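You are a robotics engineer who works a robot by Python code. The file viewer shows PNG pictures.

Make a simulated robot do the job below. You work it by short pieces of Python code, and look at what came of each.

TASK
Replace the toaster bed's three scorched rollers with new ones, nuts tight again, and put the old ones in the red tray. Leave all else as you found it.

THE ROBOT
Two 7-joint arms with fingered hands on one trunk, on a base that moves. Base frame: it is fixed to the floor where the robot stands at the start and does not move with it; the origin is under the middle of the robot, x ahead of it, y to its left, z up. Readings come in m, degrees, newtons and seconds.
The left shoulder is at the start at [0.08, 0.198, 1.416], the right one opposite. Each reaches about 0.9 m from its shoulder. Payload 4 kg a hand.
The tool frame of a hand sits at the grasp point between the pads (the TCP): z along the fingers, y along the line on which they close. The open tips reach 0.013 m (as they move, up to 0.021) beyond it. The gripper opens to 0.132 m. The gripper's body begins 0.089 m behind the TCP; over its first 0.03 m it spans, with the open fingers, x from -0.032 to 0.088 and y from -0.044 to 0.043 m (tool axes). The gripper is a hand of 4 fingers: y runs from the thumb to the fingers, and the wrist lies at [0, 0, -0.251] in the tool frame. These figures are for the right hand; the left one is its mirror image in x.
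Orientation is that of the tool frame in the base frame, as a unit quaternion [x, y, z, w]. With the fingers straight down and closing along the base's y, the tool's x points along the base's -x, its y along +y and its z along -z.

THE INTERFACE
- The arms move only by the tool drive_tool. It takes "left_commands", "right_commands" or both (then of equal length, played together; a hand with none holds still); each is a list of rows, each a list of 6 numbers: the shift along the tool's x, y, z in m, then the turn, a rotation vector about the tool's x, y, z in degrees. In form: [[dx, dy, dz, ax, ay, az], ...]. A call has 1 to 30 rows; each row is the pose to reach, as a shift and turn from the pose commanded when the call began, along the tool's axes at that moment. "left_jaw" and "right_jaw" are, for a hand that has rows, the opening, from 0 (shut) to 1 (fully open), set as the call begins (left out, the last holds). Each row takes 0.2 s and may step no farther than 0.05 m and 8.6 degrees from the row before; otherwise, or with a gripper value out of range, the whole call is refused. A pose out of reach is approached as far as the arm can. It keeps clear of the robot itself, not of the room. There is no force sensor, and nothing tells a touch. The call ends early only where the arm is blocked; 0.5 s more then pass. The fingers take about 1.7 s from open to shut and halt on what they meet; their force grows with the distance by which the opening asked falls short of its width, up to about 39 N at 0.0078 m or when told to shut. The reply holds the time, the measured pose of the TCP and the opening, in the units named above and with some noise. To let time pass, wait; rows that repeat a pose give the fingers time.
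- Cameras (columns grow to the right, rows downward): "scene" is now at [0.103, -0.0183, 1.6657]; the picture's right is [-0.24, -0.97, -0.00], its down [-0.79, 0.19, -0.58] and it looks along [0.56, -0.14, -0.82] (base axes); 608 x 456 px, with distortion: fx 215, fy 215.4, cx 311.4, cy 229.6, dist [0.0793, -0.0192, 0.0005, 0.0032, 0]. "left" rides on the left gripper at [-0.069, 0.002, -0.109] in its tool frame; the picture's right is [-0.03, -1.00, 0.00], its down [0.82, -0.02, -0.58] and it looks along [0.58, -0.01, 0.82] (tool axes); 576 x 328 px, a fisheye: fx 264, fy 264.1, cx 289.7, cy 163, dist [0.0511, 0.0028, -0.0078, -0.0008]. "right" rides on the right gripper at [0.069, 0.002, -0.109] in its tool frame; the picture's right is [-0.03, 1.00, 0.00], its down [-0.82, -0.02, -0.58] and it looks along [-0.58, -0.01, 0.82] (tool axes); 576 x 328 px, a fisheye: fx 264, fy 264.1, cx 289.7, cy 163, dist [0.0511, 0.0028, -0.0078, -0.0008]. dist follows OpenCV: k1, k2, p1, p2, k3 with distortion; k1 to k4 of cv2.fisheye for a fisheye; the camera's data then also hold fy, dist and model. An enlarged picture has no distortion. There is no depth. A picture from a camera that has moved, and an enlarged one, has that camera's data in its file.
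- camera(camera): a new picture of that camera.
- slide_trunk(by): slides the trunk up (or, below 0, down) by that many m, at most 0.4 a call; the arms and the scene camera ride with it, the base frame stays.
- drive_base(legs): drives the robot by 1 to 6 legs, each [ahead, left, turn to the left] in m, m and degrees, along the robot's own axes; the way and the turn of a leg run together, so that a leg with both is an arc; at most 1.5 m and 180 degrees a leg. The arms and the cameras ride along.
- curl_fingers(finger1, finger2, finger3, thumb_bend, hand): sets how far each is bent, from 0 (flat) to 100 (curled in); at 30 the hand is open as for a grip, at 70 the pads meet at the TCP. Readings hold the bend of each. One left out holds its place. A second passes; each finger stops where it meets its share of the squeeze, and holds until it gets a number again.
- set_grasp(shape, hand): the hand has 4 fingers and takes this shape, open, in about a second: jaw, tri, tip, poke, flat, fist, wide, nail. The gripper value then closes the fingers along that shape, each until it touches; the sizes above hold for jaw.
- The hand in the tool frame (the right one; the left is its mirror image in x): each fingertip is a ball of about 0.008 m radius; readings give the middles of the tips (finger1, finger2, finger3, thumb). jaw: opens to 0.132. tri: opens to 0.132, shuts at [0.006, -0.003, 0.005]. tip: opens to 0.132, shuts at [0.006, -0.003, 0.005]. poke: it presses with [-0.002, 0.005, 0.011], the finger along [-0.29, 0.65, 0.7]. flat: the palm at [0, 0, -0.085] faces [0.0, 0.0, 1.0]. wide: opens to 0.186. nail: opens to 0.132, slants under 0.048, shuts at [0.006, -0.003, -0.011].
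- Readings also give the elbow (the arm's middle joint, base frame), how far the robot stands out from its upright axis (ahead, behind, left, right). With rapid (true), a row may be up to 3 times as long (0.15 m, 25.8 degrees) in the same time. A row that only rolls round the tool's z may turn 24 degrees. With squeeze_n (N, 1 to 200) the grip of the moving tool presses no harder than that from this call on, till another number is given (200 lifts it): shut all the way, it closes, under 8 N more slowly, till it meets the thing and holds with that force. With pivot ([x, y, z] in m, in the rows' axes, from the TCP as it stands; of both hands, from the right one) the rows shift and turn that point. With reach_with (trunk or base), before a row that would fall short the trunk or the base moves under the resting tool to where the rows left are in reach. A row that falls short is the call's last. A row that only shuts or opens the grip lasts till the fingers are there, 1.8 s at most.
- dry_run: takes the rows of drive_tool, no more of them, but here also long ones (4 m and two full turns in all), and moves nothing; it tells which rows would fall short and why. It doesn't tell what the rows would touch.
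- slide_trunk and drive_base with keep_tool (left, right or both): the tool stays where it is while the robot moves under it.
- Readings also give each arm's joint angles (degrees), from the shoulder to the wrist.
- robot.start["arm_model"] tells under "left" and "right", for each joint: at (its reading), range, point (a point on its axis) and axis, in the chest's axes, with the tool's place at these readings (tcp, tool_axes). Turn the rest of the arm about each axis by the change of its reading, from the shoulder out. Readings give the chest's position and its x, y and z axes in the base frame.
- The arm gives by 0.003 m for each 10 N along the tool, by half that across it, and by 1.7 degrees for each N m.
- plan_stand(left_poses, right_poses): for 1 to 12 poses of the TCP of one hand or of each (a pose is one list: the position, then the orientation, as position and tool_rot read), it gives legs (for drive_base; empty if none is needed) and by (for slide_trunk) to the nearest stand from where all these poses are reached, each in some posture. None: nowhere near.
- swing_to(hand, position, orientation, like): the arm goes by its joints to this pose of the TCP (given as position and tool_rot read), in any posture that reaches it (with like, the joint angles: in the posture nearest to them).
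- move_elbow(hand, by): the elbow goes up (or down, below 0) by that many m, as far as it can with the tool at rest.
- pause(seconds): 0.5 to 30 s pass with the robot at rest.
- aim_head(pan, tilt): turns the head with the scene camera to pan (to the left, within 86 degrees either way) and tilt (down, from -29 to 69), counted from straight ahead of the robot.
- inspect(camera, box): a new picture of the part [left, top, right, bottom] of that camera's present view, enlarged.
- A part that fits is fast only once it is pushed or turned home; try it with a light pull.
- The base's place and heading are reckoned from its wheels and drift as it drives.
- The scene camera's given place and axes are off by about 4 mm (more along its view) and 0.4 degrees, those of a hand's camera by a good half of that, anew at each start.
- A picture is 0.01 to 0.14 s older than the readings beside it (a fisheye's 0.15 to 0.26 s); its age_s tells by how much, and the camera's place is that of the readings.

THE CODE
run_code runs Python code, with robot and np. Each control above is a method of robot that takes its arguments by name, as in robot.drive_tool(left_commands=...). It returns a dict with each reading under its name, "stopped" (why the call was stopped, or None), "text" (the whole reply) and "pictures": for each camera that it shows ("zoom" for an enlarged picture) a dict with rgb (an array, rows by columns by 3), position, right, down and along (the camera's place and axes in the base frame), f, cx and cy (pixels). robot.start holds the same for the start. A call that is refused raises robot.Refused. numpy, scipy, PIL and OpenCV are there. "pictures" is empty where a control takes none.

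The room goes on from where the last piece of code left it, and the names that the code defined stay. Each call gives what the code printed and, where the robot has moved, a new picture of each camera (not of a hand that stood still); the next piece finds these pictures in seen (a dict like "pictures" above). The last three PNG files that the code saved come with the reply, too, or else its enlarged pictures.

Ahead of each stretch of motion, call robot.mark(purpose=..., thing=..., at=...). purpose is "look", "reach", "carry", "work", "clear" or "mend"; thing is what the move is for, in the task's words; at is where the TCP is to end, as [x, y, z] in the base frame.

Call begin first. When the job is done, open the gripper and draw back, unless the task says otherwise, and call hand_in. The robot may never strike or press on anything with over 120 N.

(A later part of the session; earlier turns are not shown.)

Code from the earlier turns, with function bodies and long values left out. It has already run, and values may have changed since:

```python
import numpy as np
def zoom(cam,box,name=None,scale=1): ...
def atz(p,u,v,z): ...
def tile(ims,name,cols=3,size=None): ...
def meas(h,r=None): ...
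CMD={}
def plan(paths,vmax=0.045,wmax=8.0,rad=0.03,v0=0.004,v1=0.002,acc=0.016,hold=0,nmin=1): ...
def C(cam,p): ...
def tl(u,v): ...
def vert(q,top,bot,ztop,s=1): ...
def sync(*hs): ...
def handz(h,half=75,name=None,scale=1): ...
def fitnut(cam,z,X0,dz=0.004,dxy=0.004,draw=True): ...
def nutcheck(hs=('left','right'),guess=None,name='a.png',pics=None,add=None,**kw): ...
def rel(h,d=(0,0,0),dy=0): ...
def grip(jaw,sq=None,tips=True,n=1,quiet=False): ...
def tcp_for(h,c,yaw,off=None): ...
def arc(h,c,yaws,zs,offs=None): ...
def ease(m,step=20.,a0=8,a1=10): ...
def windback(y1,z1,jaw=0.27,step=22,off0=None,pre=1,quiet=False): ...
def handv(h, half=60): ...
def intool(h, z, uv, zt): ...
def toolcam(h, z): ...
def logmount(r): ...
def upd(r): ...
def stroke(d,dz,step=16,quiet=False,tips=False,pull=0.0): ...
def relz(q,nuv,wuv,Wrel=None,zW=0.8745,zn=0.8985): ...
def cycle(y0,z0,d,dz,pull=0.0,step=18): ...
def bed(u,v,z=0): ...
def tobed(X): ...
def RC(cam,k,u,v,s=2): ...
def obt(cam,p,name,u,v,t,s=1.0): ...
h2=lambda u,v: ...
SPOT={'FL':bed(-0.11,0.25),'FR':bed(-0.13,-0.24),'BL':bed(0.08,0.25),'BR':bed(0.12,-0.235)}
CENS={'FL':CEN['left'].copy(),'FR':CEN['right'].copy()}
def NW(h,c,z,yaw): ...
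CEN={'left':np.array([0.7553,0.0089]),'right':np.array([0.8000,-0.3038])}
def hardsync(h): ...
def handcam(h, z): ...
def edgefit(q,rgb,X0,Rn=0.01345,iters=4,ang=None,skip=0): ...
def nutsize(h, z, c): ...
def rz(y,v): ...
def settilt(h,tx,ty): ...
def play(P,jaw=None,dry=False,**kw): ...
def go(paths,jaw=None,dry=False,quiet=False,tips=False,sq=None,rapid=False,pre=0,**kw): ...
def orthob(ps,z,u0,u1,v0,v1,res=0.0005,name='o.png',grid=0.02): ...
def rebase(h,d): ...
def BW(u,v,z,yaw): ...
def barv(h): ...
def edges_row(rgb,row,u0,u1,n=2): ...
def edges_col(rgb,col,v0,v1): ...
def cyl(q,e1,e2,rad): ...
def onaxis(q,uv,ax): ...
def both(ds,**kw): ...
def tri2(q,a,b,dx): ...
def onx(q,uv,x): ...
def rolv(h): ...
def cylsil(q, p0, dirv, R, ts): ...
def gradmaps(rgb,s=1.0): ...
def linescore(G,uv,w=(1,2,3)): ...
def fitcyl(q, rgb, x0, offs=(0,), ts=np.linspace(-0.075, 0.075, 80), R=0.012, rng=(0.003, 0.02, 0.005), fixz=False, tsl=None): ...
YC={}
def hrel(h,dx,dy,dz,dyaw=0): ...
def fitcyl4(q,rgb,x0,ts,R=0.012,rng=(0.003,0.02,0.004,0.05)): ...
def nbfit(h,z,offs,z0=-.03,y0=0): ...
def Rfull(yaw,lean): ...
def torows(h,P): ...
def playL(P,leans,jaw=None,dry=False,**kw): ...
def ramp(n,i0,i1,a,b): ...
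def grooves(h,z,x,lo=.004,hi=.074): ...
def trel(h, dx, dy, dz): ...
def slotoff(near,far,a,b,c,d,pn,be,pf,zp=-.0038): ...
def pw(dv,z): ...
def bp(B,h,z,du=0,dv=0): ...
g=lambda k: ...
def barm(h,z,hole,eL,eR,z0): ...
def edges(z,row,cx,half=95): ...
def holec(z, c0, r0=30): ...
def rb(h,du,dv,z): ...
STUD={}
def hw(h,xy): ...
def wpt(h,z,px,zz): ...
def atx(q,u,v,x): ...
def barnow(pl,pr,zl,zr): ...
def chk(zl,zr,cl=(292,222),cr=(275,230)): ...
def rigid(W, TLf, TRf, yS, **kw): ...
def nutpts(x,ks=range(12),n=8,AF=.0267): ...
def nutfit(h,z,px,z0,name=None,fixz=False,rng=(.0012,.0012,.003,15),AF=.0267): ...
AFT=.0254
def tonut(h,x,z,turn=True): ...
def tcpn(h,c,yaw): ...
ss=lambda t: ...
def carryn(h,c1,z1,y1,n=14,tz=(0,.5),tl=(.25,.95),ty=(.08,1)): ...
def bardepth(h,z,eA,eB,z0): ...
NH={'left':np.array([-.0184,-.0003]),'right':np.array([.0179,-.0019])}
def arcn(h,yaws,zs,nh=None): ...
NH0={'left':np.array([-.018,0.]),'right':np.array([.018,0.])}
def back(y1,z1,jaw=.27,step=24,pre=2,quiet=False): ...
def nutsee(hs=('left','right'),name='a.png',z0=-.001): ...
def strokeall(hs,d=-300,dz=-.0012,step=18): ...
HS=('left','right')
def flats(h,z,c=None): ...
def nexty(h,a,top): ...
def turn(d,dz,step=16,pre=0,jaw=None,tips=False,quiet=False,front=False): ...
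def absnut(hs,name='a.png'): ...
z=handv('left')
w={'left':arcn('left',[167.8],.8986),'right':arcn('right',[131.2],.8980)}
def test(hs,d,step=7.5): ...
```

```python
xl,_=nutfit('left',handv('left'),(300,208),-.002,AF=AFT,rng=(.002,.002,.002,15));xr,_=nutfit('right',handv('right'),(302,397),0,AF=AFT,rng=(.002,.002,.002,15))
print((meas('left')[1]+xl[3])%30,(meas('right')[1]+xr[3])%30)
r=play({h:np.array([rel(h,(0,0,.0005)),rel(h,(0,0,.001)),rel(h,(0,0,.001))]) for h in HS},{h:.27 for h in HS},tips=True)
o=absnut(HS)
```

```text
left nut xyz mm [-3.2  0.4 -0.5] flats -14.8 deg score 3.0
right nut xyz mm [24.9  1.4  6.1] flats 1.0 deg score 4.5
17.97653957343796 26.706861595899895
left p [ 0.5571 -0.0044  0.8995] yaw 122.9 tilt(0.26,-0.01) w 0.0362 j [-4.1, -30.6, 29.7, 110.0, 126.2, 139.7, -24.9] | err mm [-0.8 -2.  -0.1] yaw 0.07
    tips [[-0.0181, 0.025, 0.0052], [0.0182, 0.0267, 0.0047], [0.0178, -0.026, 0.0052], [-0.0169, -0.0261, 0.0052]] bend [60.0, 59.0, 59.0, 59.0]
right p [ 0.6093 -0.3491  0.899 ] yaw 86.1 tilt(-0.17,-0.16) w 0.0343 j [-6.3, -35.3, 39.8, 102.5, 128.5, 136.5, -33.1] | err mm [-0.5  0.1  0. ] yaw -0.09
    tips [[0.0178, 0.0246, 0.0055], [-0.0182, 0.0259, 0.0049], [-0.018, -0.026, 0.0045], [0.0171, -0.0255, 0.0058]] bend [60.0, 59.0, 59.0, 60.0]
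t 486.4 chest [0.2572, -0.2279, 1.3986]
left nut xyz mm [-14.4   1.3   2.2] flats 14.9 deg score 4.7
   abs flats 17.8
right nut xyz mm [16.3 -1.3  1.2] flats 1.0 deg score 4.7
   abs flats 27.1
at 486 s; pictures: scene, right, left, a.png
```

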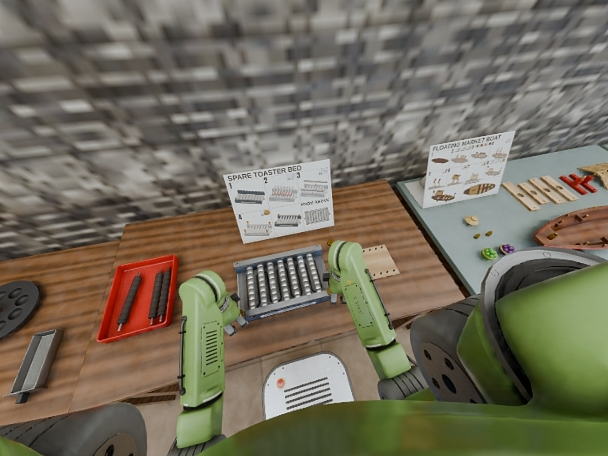

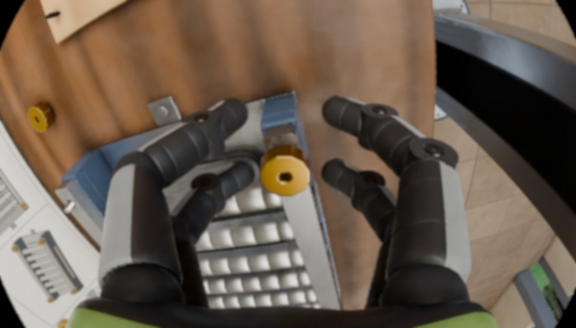

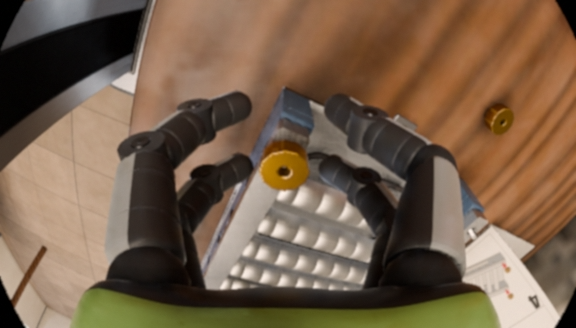

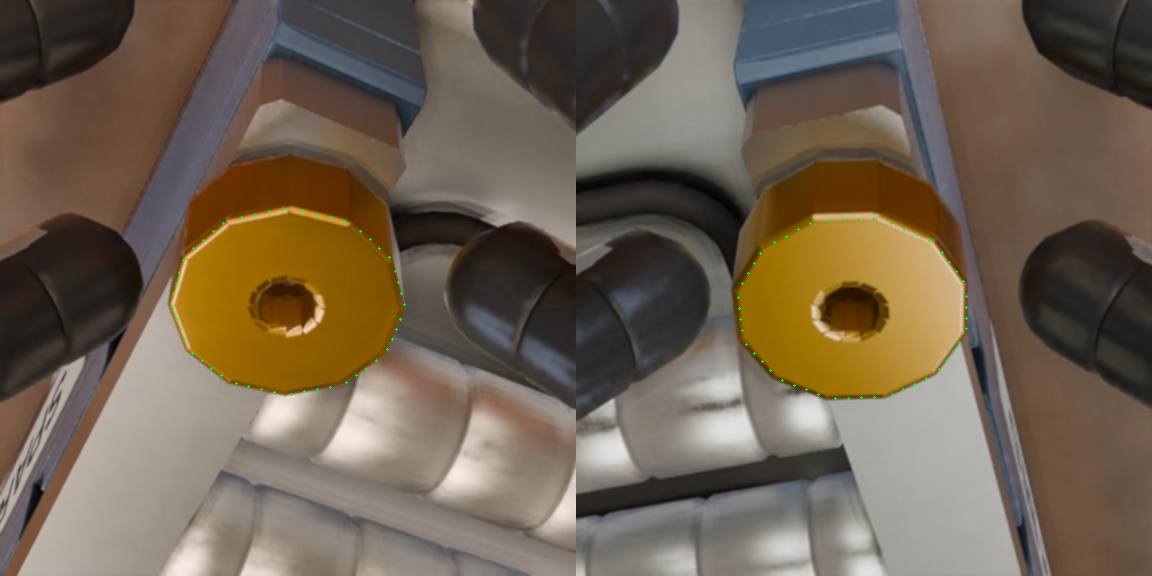

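```python
def regrip(h,x,z,yaw=None):
    # centre the far pair on the measured nut, square to its flats, and close
    y=CMD[h]['yaw']+x[3] if yaw is None else yaw
    w=arcn(h,[y],z);return w
CEN['right']=CEN['right']+np.array(rz(CMD['right']['yaw'],(-.0009,-.0007))[:2])
w=arcn('right',[CMD['right']['yaw']+1],.8982)
r=play({'right':np.r_[w,w]},{'right':0},tips=True)
o=test(['right'],-22)
```

```text
right p [ 0.6115 -0.3507  0.8981] yaw 87.2 tilt(-0.17,-0.16) w 0.0124 j [-5.9, -35.2, 40.0, 102.1, 128.6, 136.4, -34.4] | err mm [ 0.7 -0.6 -0.1] yaw 0.04
    tips [[0.0175, 0.0127, 0.0067], [-0.0184, 0.0203, 0.0058], [-0.0176, -0.0201, 0.0059], [0.018, -0.012, 0.0062]] bend [67.0, 62.0, 62.0, 68.0]
t 487.2 chest [0.2571, -0.2279, 1.3986]
right p [ 0.6031 -0.3519  0.8977] yaw 65.3 tilt(0.09,-0.35) w 0.0074 j [-6.8, -34.5, 36.0, 105.8, 127.6, 137.2, -12.5] | err mm [-1.  -3.4 -0.5] yaw 0.15
    tips [[0.0185, 0.0049, 0.0041], [-0.0178, 0.0182, 0.0041], [-0.0182, -0.0166, 0.004], [0.0175, -0.0028, 0.0034]] bend [71.0, 65.0, 65.0, 73.0]
t 488.6 chest [0.2569, -0.2302, 1.3976]
right nut xyz mm [18.5  0.4  5.5] flats -9.0 deg score 4.4
   abs flats 26.4
at 489 s; pictures: scene, right, a.png
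```

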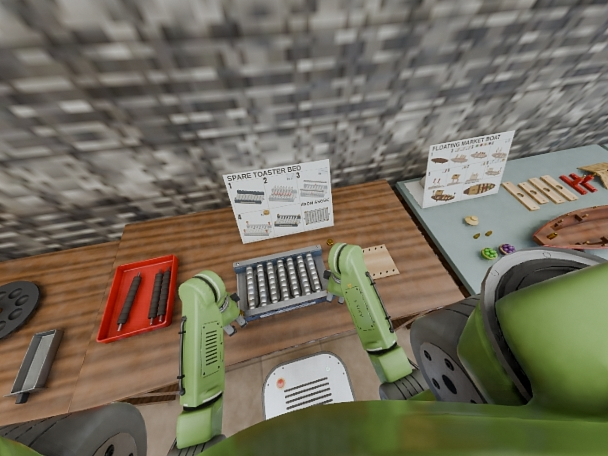

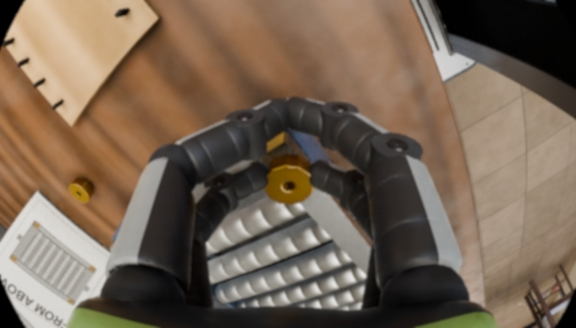

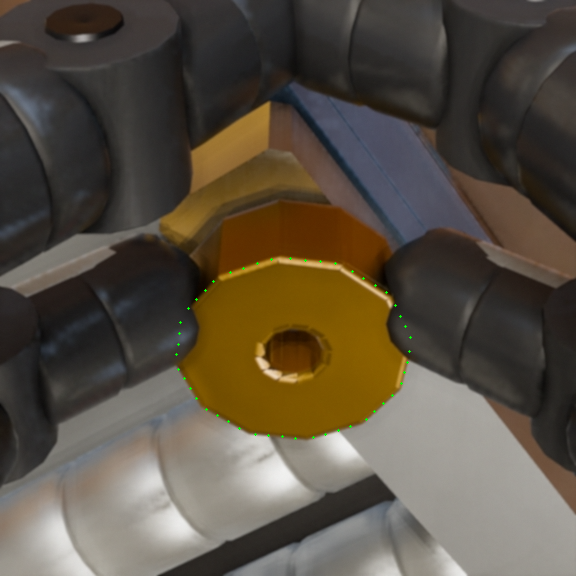

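```python
w=arcn('right',[CMD['right']['yaw']-2,CMD['right']['yaw']-5,CMD['right']['yaw']-8.5],.8982)
r=play({'right':w},{'right':.25},quiet=True)
o=absnut(['right'],'b.png')
r=grip({'right':0},n=1)
if r['right_gripper_width']>.0095: r=robot.pause(seconds=.5);print(r['right_gripper_width'])
o=test(['right'],-17,step=6)
```

```text
right nut xyz mm [13.9  0.3  4.5] flats -0.6 deg score 4.9
   abs flats 26.1
right p [ 0.6029 -0.3477  0.9001] yaw 56.7 tilt(-0.16,0.05) w 0.0066 j [-7.1, -33.8, 34.9, 106.8, 127.4, 138.2, -4.1] | err mm [ 1.1 -0.5  1.9] yaw 0.02
    tips [[0.018, 0.0051, 0.0042], [-0.0182, 0.0199, 0.0034], [-0.0179, -0.0173, 0.0042], [0.0174, -0.0029, 0.003]] bend [71.0, 64.0, 65.0, 73.0]
t 497.0 chest [0.2567, -0.2286, 1.3976]
right p [ 0.5961 -0.3453  0.8979] yaw 39.8 tilt(-0.08,0.22) w 0.0066 j [-8.0, -32.8, 31.8, 109.2, 127.0, 139.0, 13.1] | err mm [-1.7 -1.6 -0.3] yaw 0.07
    tips [[0.018, 0.0051, 0.0042], [-0.0182, 0.0178, 0.0037], [-0.0179, -0.0173, 0.0042], [0.0174, -0.0029, 0.003]] bend [71.0, 64.0, 65.0, 73.0]
t 498.3 chest [0.2555, -0.2311, 1.3986]
right nut xyz mm [19.9  0.4  2.2] flats -13.6 deg score 3.8
   abs flats 26.1
at 498 s; pictures: scene, right, b.png, a.png
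```

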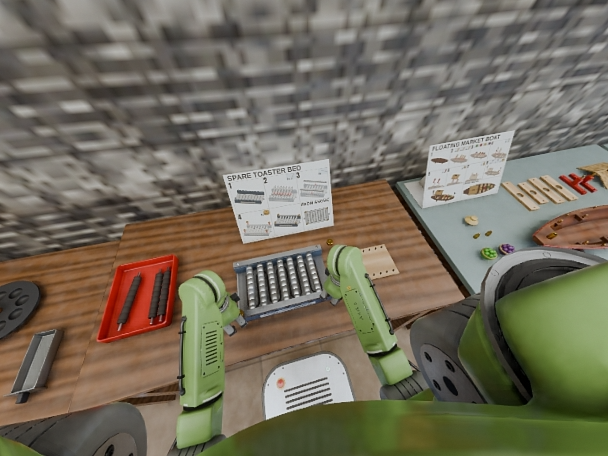

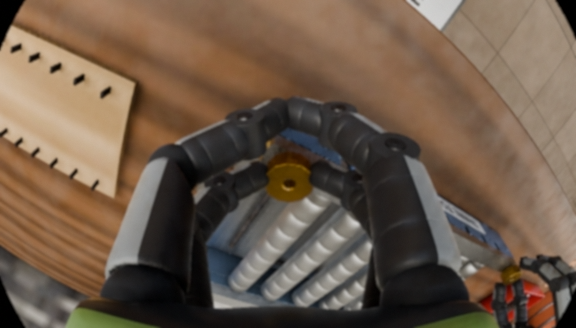

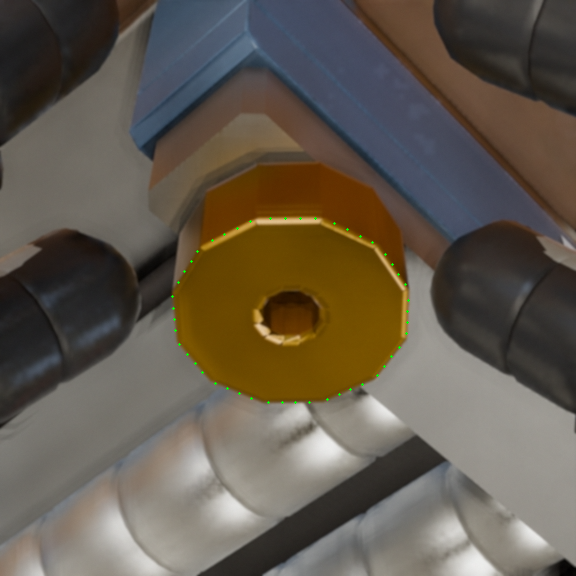

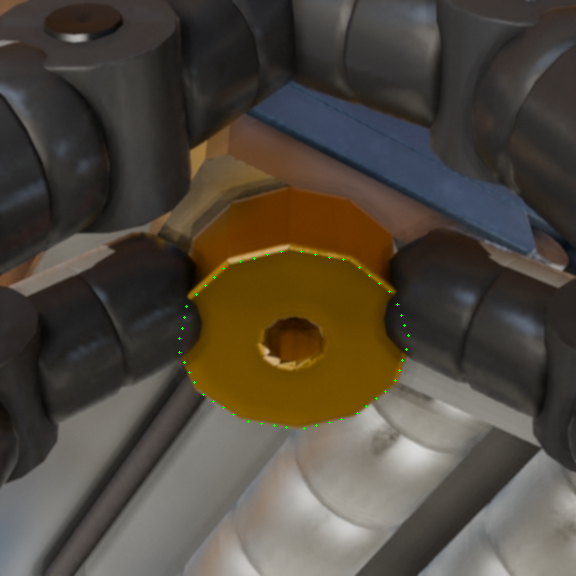

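```python
zs=zoom('right',[480,245,540,305])
robot.mark(purpose='clear',thing='front nuts',at=[float(v) for v in rel('right',(0,0,.002))[:3]])
r=play({'right':np.array([rel('right',(0,0,.0006)),rel('right',(0,0,.0012))])},{'right':.27},quiet=True)
robot.mark(purpose='reach',thing='back nuts',at=[float(v) for v in NW('right',SPOT['BR'],.838,98)[:3]])
paths={'left':[rb('left',0,0,.926),NW('left',SPOT['BL'],.926,98),NW('left',SPOT['BL'],.872,98)],'right':[rb('right',0,0,.926),NW('right',SPOT['BR'],.926,98),NW('right',SPOT['BR'],.872,98)]}
P=plan(paths,rad=.015)
for a,b in zip(P['left'],P['right']): print(np.round(tobed(a[:3]),3),round(a[3]),np.round(tobed(b[:3]),3),round(b[3]))
r=play(P)
NV={h:handv(h) for h in('left','right')}
tile([NV['left'],NV['right'],zs],'a.png')
```

```text
[-0.102  0.175  0.907] 123 [-0.111 -0.168  0.91 ] 40
[-0.099  0.176  0.921] 123 [-0.099 -0.172  0.926] 43
[-0.08   0.186  0.926] 120 [-0.07  -0.182  0.926] 49
[-0.053  0.2    0.926] 116 [-0.039 -0.192  0.926] 57
[-0.025  0.214  0.926] 112 [-0.008 -0.203  0.926] 64
[0.003 0.229 0.926] 108 [ 0.024 -0.213  0.926] 72
[0.032 0.243 0.926] 105 [ 0.055 -0.224  0.926] 79
[0.06  0.258 0.926] 101 [ 0.087 -0.234  0.926] 87
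[0.08  0.268 0.913] 98 [ 0.118 -0.244  0.926] 94
[0.08  0.268 0.892] 98 [ 0.135 -0.25   0.904] 98
[0.08  0.268 0.878] 98 [ 0.135 -0.25   0.881] 98
[0.08  0.268 0.872] 98 [ 0.135 -0.25   0.872] 98
left p [0.7238 0.1146 0.8719] yaw 98.2 tilt(0.41,-0.05) w 0.0362 j [10.2, 3.8, 26.0, 71.1, 136.3, 125.1, -54.0] | err mm [-0.5 -0.9 -0.1] yaw 0.19
right p [ 0.8526 -0.3891  0.8713] yaw 98.0 tilt(-0.18,0.31) w 0.0346 j [5.5, 15.2, 25.6, 54.5, 141.0, 117.3, -44.9] | err mm [-0.   0.2 -0.7] yaw 0.03
t 504.8 chest [0.2606, -0.2268, 1.3971]
at 505 s; pictures: scene, right, left, a.png
```

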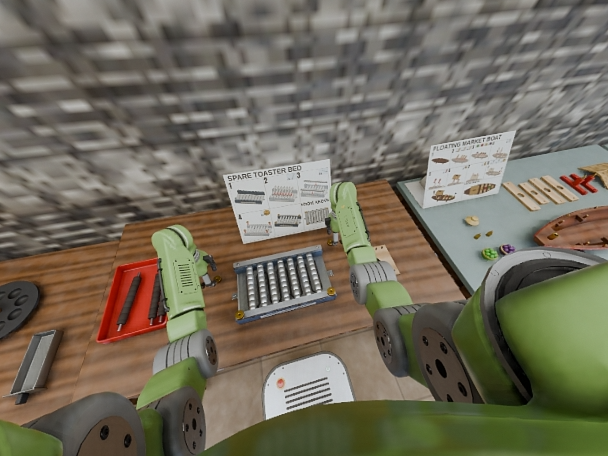

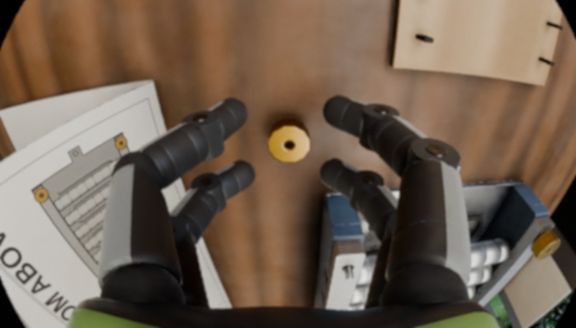

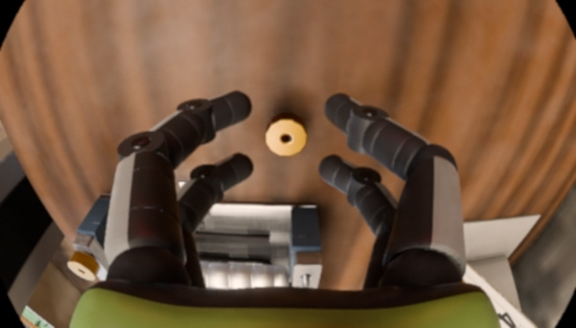

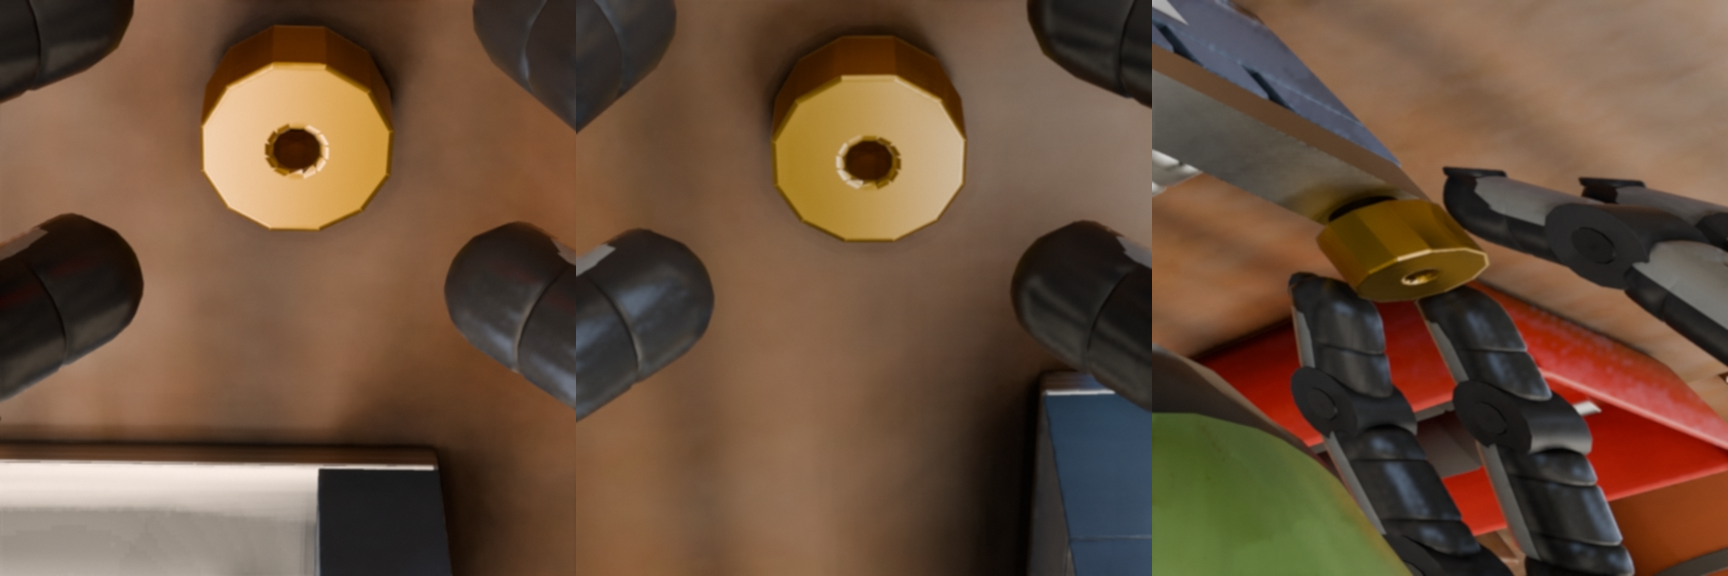

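```python
xl,il=nutfit('left',NV['left'],(297,150),-.0355,AF=AFT);xr,ir=nutfit('right',NV['right'],(293,162),-.034,AF=AFT)
def atdepth(h,z,px,zz,x): X=atz(handcam(h,z),*px,zz);return np.r_[X[:2],zz,x[3]]
xl=atdepth('left',NV['left'],(297,150),-.0358,xl);xr=atdepth('right',NV['right'],(293,161),-.0343,xr);print(xl,xr)
W={'left':tonut('left',xl,.8368),'right':tonut('right',xr,.8373)}
r=go({h:[W[h][:2]+[.858,W[h][3]],W[h]] for h in W},rad=.01,tips=True)
o=nutsee()
```

```text
left nut xyz mm [-15.7   0.9 -34.9] flats 0.0 deg score 4.9
right nut xyz mm [ 15.3   0.2 -30. ] flats -0.9 deg score 4.5
[-0.0161  0.0006 -0.0358  0.0078] [ 0.0179  0.0004 -0.0343 -0.8522]
left p [0.7241 0.1164 0.8392] yaw 98.2 tilt(0.41,-0.05) w 0.0362 j [10.5, 6.1, 21.1, 68.2, 141.2, 116.6, -49.4] | err mm [-0.3 -1.1  2.4] yaw 0.18
    tips [[-0.0181, 0.025, 0.0052], [0.0182, 0.0267, 0.0047], [0.0178, -0.026, 0.0052], [-0.0169, -0.0261, 0.0052]] bend [60.0, 59.0, 59.0, 59.0]
right p [ 0.8522 -0.3892  0.8369] yaw 97.1 tilt(0.14,0.33) w 0.0346 j [5.5, 17.2, 20.3, 52.3, 145.3, 108.9, -39.5] | err mm [ 0.5  0.4 -0.4] yaw -0.02
    tips [[0.0181, 0.0265, 0.0053], [-0.0179, 0.0249, 0.0039], [-0.0182, -0.0259, 0.0047], [0.0176, -0.0254, 0.0055]] bend [59.0, 59.0, 59.0, 59.0]
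t 506.0 chest [0.2604, -0.2269, 1.3971]
left nut xyz mm [-18.3   2.2  -2.4] flats -0.4 deg score 4.8
right nut xyz mm [15.6 -0.3  3.6] flats -0.2 deg score 4.6
at 506 s; pictures: scene, right, left, a.png
```

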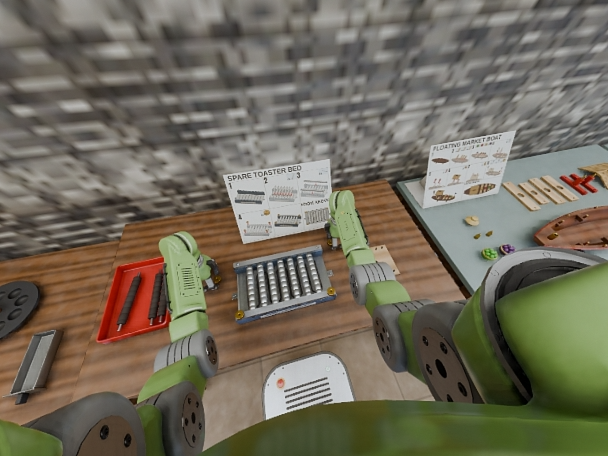

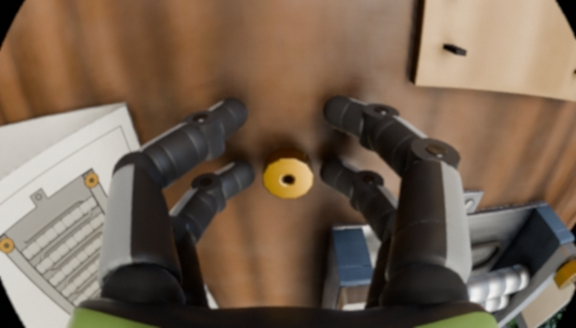

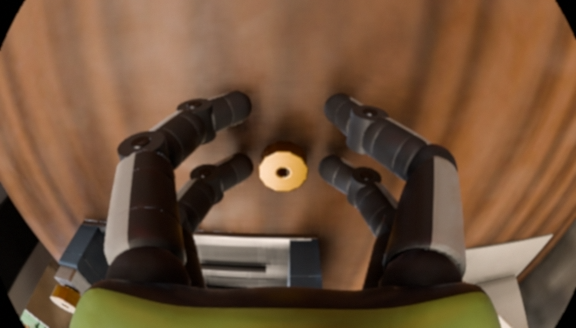

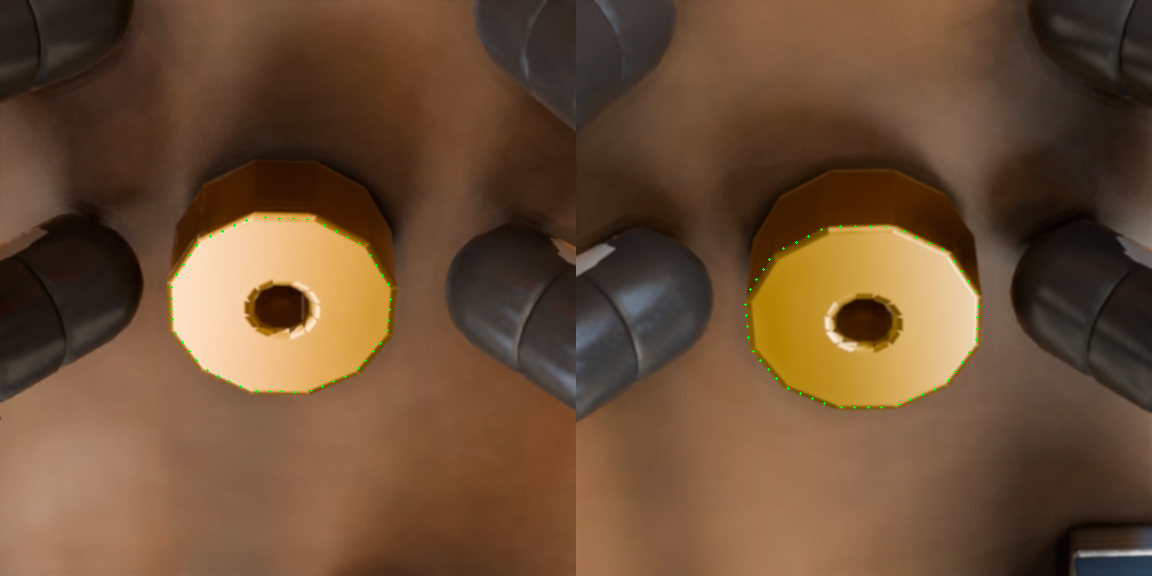

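```python
w={'left':hrel('left',0,.0013,-.0016),'right':hrel('right',0,0,-.0003)}
r=play({h:np.array([w[h]]) for h in w},quiet=True)
r=grip({'left':0,'right':0},sq=200,n=1)
o=nutsee()
for h in HS:
    t=np.array(r[h+'_fingertips']);NH[h]=np.array([NH0[h][0],(t[1,1]+t[2,1])/2])
print(NH)
CB={'left':STUD['BL']-np.array(rz(98,(0,YC['left']))[:2]),'right':STUD['BR']-np.array(rz(98,(0,YC['right']))[:2])}
P={'left':carryn('left',CB['left'],.93,292,n=14),'right':carryn('right',CB['right'],.93,214,n=14)}
for a,b in zip(P['left'],P['right']): print(np.round(tobed(a[:3]),3),round(a[3]),np.round(tobed(b[:3]),3),round(b[3]))
play(P,dry=True)
```

```text
left p [0.7226 0.1161 0.8346] yaw 98.2 tilt(0.41,-0.05) w 0.0080 j [10.4, 6.0, 20.8, 68.3, 141.5, 116.0, -49.0] | err mm [-0.5 -1.2 -0.6] yaw 0.18
    tips [[-0.0184, 0.0049, 0.0048], [0.0182, 0.0193, 0.0043], [0.0181, -0.0173, 0.0046], [-0.0179, -0.0034, 0.0031]] bend [72.0, 64.0, 65.0, 72.0]
right p [ 0.8527 -0.3902  0.8388] yaw 97.1 tilt(0.30,0.34) w 0.0068 j [5.5, 17.2, 20.4, 52.3, 145.3, 108.9, -39.6] | err mm [ 1.  -0.6  1.8] yaw -0.02
    tips [[0.0178, 0.0064, 0.0045], [-0.0177, 0.017, 0.0038], [-0.0177, -0.0172, 0.004], [0.0183, -0.0027, 0.0029]] bend [71.0, 65.0, 64.0, 72.0]
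t 512.3 chest [0.2607, -0.2268, 1.3971]
left nut xyz mm [-18.8   1.7   0.4] flats -0.1 deg score 4.7
right nut xyz mm [18.2 -0.8  2.8] flats -0.2 deg score 4.5
{'left': array([-0.018,  0.001]), 'right': array([ 0.018 , -0.0001])}
[0.079 0.27  0.84 ] 98 [ 0.134 -0.25   0.842] 97
[0.077 0.27  0.854] 106 [ 0.136 -0.25   0.855] 102
[0.073 0.269 0.873] 118 [ 0.138 -0.25   0.874] 109
[0.069 0.267 0.893] 132 [ 0.14  -0.249  0.893] 118
[0.066 0.258 0.911] 148 [ 0.141 -0.243  0.912] 127
[0.065 0.244 0.925] 166 [ 0.14  -0.234  0.925] 138
[0.065 0.227 0.93 ] 184 [ 0.137 -0.221  0.93 ] 149
[0.068 0.207 0.93 ] 203 [ 0.133 -0.207  0.93 ] 161
[0.073 0.187 0.93 ] 222 [ 0.128 -0.192  0.93 ] 172
[0.079 0.169 0.93 ] 240 [ 0.123 -0.178  0.93 ] 182
[0.085 0.155 0.93 ] 256 [ 0.118 -0.165  0.93 ] 192
[0.091 0.145 0.93 ] 271 [ 0.114 -0.156  0.93 ] 201
[0.096 0.14  0.93 ] 283 [ 0.112 -0.15   0.93 ] 208
[0.099 0.14  0.93 ] 292 [ 0.111 -0.148  0.93 ] 214
14 rows: every row is in reach
left fingertips at the last pose, as now bent (base frame): [[0.772, -0.024, 0.927], [0.772, 0.015, 0.927], [0.738, 0.002, 0.926], [0.765, -0.027, 0.928]]
right fingertips at the last pose, as now bent (base frame): [[0.834, -0.288, 0.926], [0.81, -0.316, 0.926], [0.79, -0.287, 0.926], [0.829, -0.28, 0.927]]
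at 515 s; pictures: scene, right, left, a.png
```

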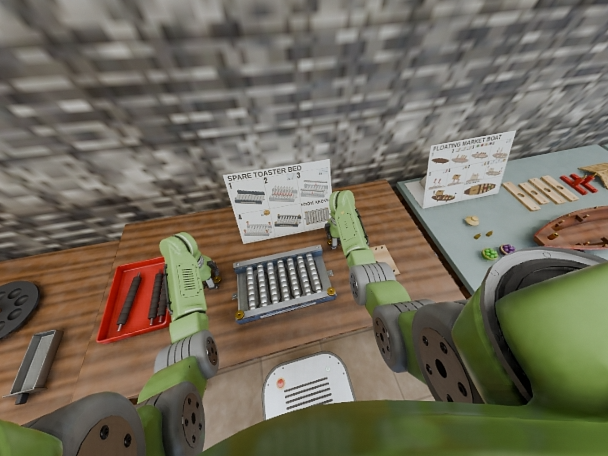

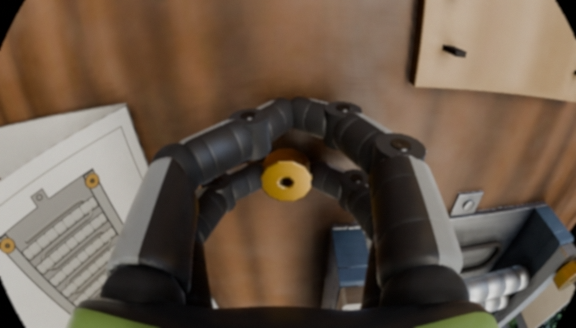

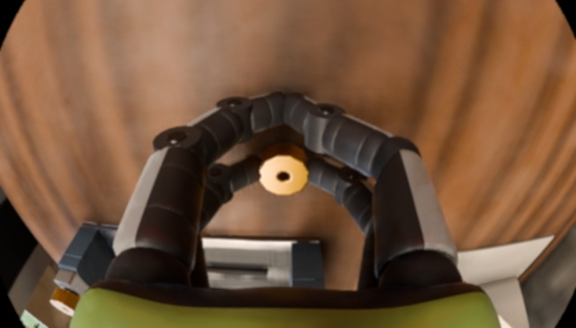

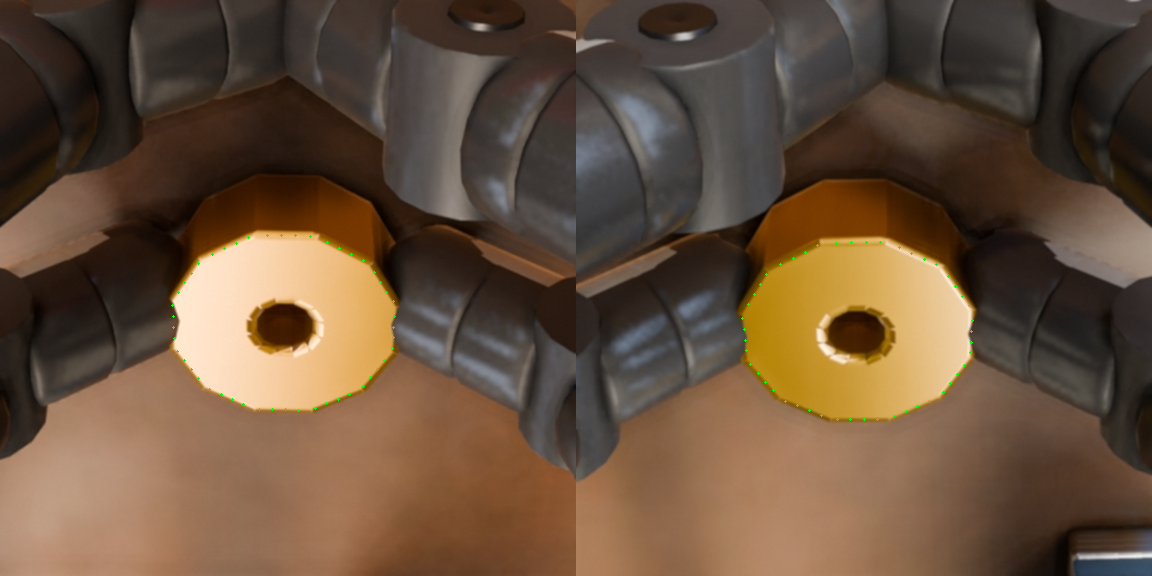

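```python
robot.mark(purpose='carry',thing='back nuts',at=[float(v) for v in P['right'][-1][:2]]+[0.901])
r=play(P,rapid=True,tips=True)
NV={h:handv(h) for h in('left','right')}
SV={h:zoom(h,{'left':[235,95,335,195],'right':[238,99,338,199]}[h]) for h in('left','right')}
tile([NV['left'],NV['right'],SV['left'],SV['right']],'a.png',cols=2)
```

```text
left p [ 0.7623 -0.0083  0.9296] yaw -67.6 tilt(0.41,-0.00) w 0.0080 j [-6.6, 17.3, 7.5, 87.7, 121.2, 146.3, 142.1] | err mm [ 1.1  0.  -0.4] yaw 0.43
    tips [[-0.0184, 0.0049, 0.0048], [0.0182, 0.0193, 0.0043], [0.0181, -0.0173, 0.0046], [-0.0179, -0.0034, 0.0031]] bend [72.0, 64.0, 65.0, 72.0]
right p [ 0.8159 -0.2929  0.9308] yaw -145.8 tilt(0.18,-0.19) w 0.0068 j [-7.0, 1.2, 51.1, 49.7, 134.6, 127.2, -154.5] | err mm [ 1.4 -1.   0.8] yaw 0.19
    tips [[0.0178, 0.0064, 0.0045], [-0.0177, 0.017, 0.0038], [-0.0177, -0.0172, 0.004], [0.0183, -0.0027, 0.0029]] bend [71.0, 65.0, 64.0, 72.0]
t 518.3 chest [0.2608, -0.227, 1.3971]
at 519 s; pictures: scene, right, left, a.png
```

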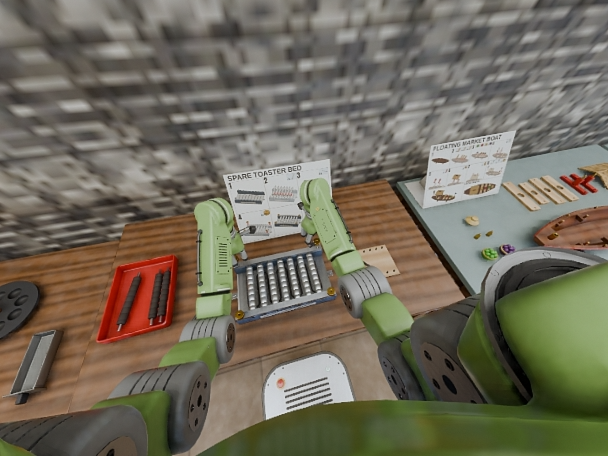

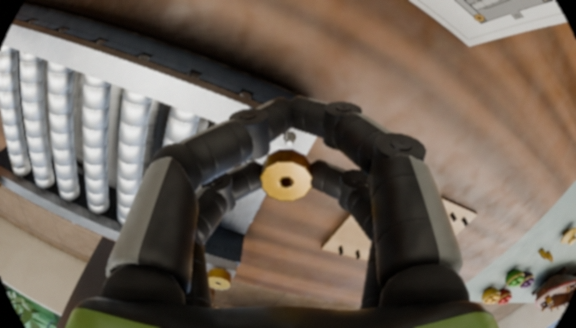

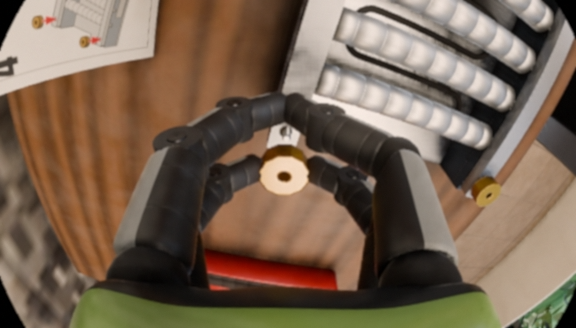

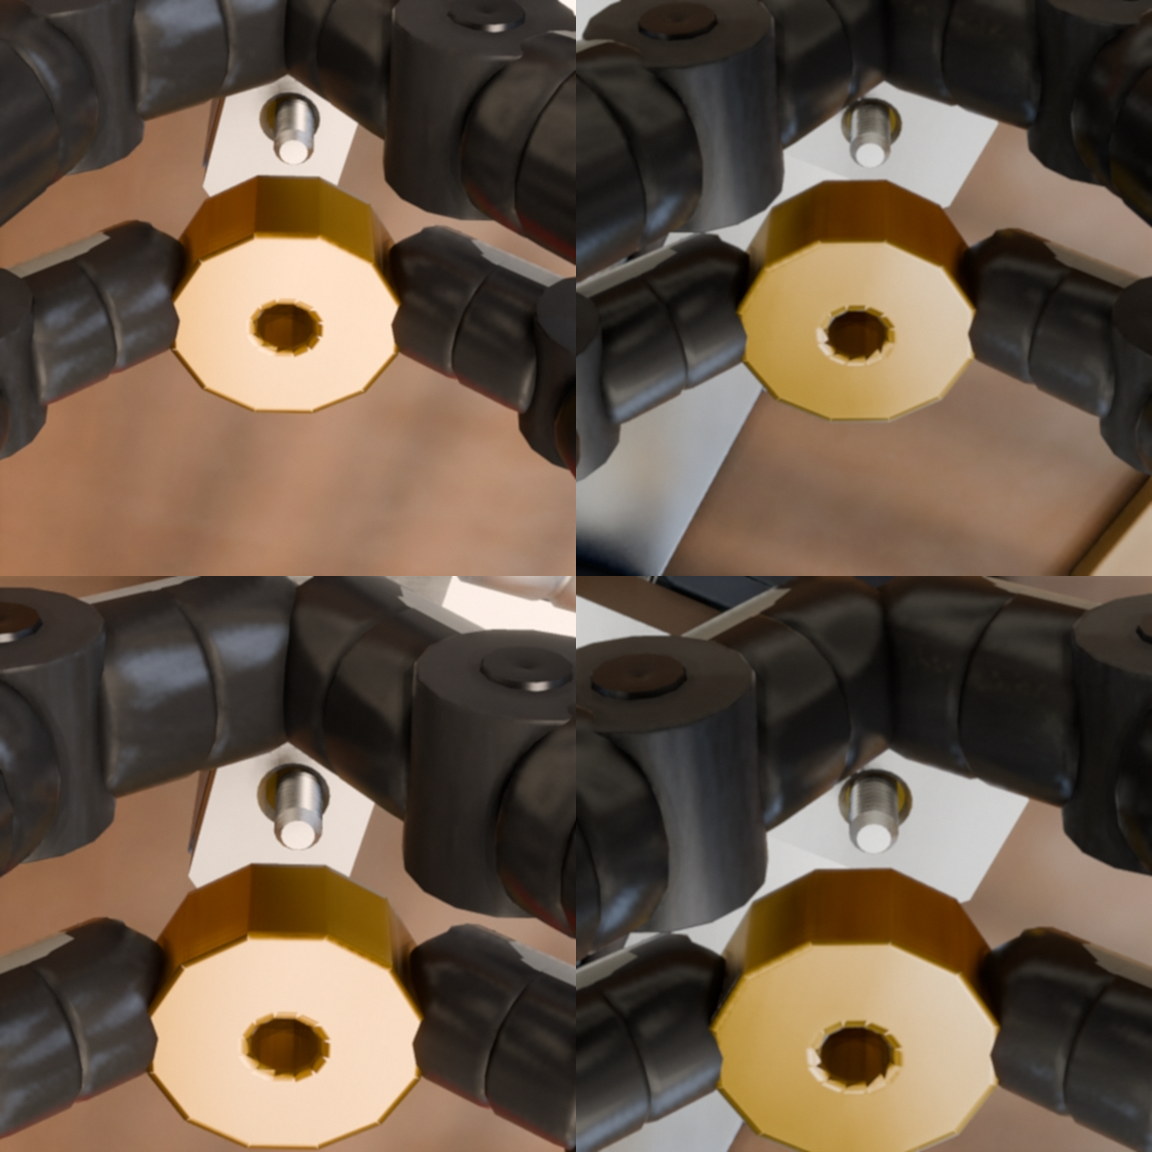

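```python
dd={}
for h,ps,zs_,pn,zn in(('left',(297,259),-.0414,(286,471),-.0003),('right',(298,262),-.0406,(279,481),.001)):
    q=handcam(h,SV[h]);S_=atz(q,*ps,zs_);N_=atz(q,*pn,zn);dd[h]=(S_-N_)[:2];print(h,np.round(S_*1000,1),np.round(N_*1000,1),np.round(dd[h]*1000,1))
assert max(np.abs(dd[h]).max() for h in dd)<.004
zc={'left':.9002,'right':.9000}
r=go({h:[hrel(h,*dd[h],-.012),hrel(h,*dd[h],zc[h]-CMD[h]['p'][2])] for h in dd},vmax=.008,rad=.006,tips=True)
NH['left'][0]=-.0184;NH['right'][0]=.0184
for h in dd: CEN[h]=hw(h,NH[h])
print(CEN,CENS)
tile([handv(h) for h in HS],'a.png')
```

```text
left [-19.6   0.8 -41.4] [-19.5   1.4  -0.3] [-0.1 -0.6]
right [ 20.6   0.8 -40.6] [19.7 -1.   1. ] [0.9 1.8]
left p [ 0.7612 -0.0092  0.9001] yaw -67.8 tilt(0.16,0.03) w 0.0080 j [-6.6, 18.1, 3.5, 86.1, 128.2, 136.9, 149.0] | err mm [ 0.6 -0.7 -0.1] yaw 0.18
    tips [[-0.0184, 0.0049, 0.0048], [0.0182, 0.0193, 0.0043], [0.0181, -0.0173, 0.0046], [-0.0179, -0.0034, 0.0031]] bend [72.0, 64.0, 65.0, 72.0]
right p [ 0.816  -0.2937  0.9001] yaw -145.9 tilt(0.14,-0.08) w 0.0068 j [-6.8, 2.6, 46.0, 49.5, 138.3, 121.1, -150.8] | err mm [1.2 0.3 0.1] yaw 0.08
    tips [[0.0178, 0.0064, 0.0045], [-0.0177, 0.017, 0.0038], [-0.0177, -0.0172, 0.004], [0.0183, -0.0027, 0.0029]] bend [71.0, 65.0, 64.0, 72.0]
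t 522.1 chest [0.2607, -0.2272, 1.3971]
{'left': array([0.7546, 0.009 ]), 'right': array([ 0.7995, -0.3042])} {'FL': array([ 0.5675, -0.0184]), 'FR': array([ 0.6121, -0.3311]), 'BL': array([0.7569, 0.0071]), 'BR': array([ 0.7996, -0.3013])}
at 522 s; pictures: scene, right, left, a.png
```

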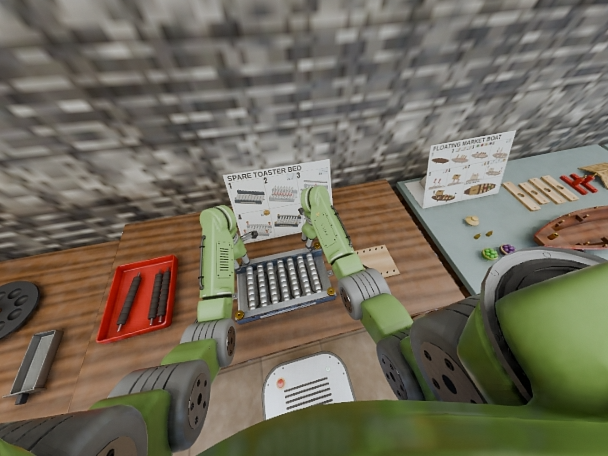

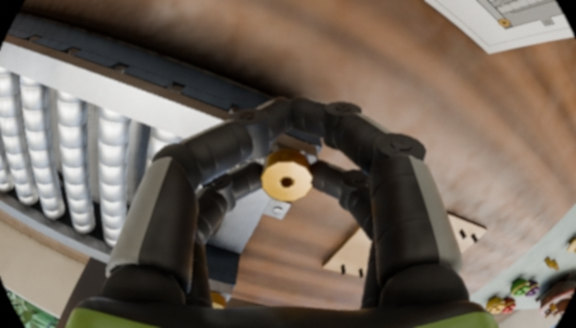

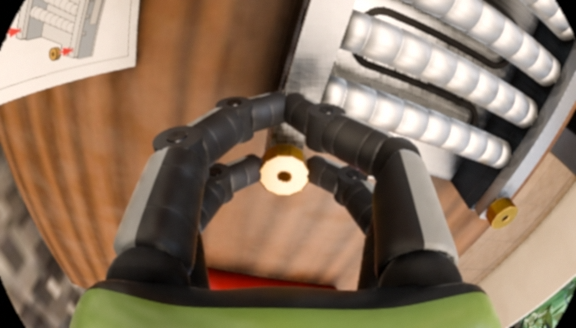

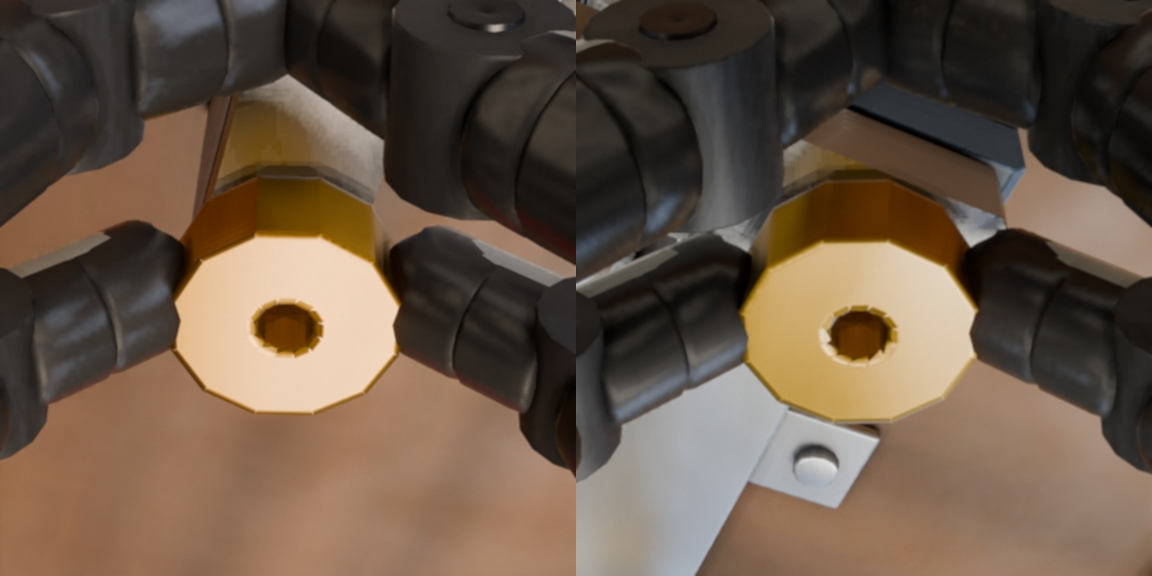

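```python
robot.mark(purpose='work',thing='screw on the back nuts',at=[float(v) for v in tcpn('right',CEN['right'],-86)]+[0.898])
r=turn({'left':-300,'right':-300},{'left':-.002,'right':-.002},tips=True,front=True)
NV0={h:handv(h) for h in HS}
r=go({h:[rel(h,(0,0,.0055))] for h in HS},hold=1)
NV={h:handv(h) for h in HS}
tile([NV0['left'],NV0['right'],NV['left'],NV['right']],'a.png',cols=2)
```

```text
left p [0.7731 0.0049 0.8992] yaw -8.4 tilt(0.01,0.11) w 0.0080 j [-5.0, 8.0, 30.7, 63.6, 134.0, 128.0, -147.2] | err mm [ 0.4 -0.5  1. ] yaw -0.38
    tips [[-0.0184, 0.0049, 0.0048], [0.0182, 0.0193, 0.0043], [0.0181, -0.0173, 0.0046], [-0.0179, -0.0034, 0.0031]] bend [72.0, 64.0, 65.0, 72.0]
right p [ 0.7988 -0.2849  0.8992] yaw -86.0 tilt(-0.24,-0.09) w 0.0067 j [-8.3, 12.4, 16.1, 77.6, 129.8, 134.7, 142.3] | err mm [0.5 0.9 1.2] yaw -0.03
    tips [[0.0178, 0.0064, 0.0045], [-0.0177, 0.017, 0.0038], [-0.0177, -0.0172, 0.004], [0.0183, -0.0027, 0.0029]] bend [71.0, 65.0, 64.0, 72.0]
t 526.9 chest [0.2617, -0.2284, 1.3978]
left p [0.7739 0.0055 0.8992] yaw -8.1 tilt(0.02,0.23) w 0.0079 j [-5.1, 7.3, 31.4, 64.2, 133.5, 128.9, -147.5] | err mm [ 1.2  0.1 -4.5] yaw -0.15
right p [ 0.7992 -0.2871  0.9003] yaw -85.9 tilt(-0.49,-0.02) w 0.0067 j [-8.2, 12.0, 16.7, 78.0, 129.2, 135.8, 141.3] | err mm [ 0.9 -1.3 -3.2] yaw 0.05
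t 527.8 chest [0.2634, -0.2266, 1.3961]
at 528 s; pictures: scene, right, left, a.png
```

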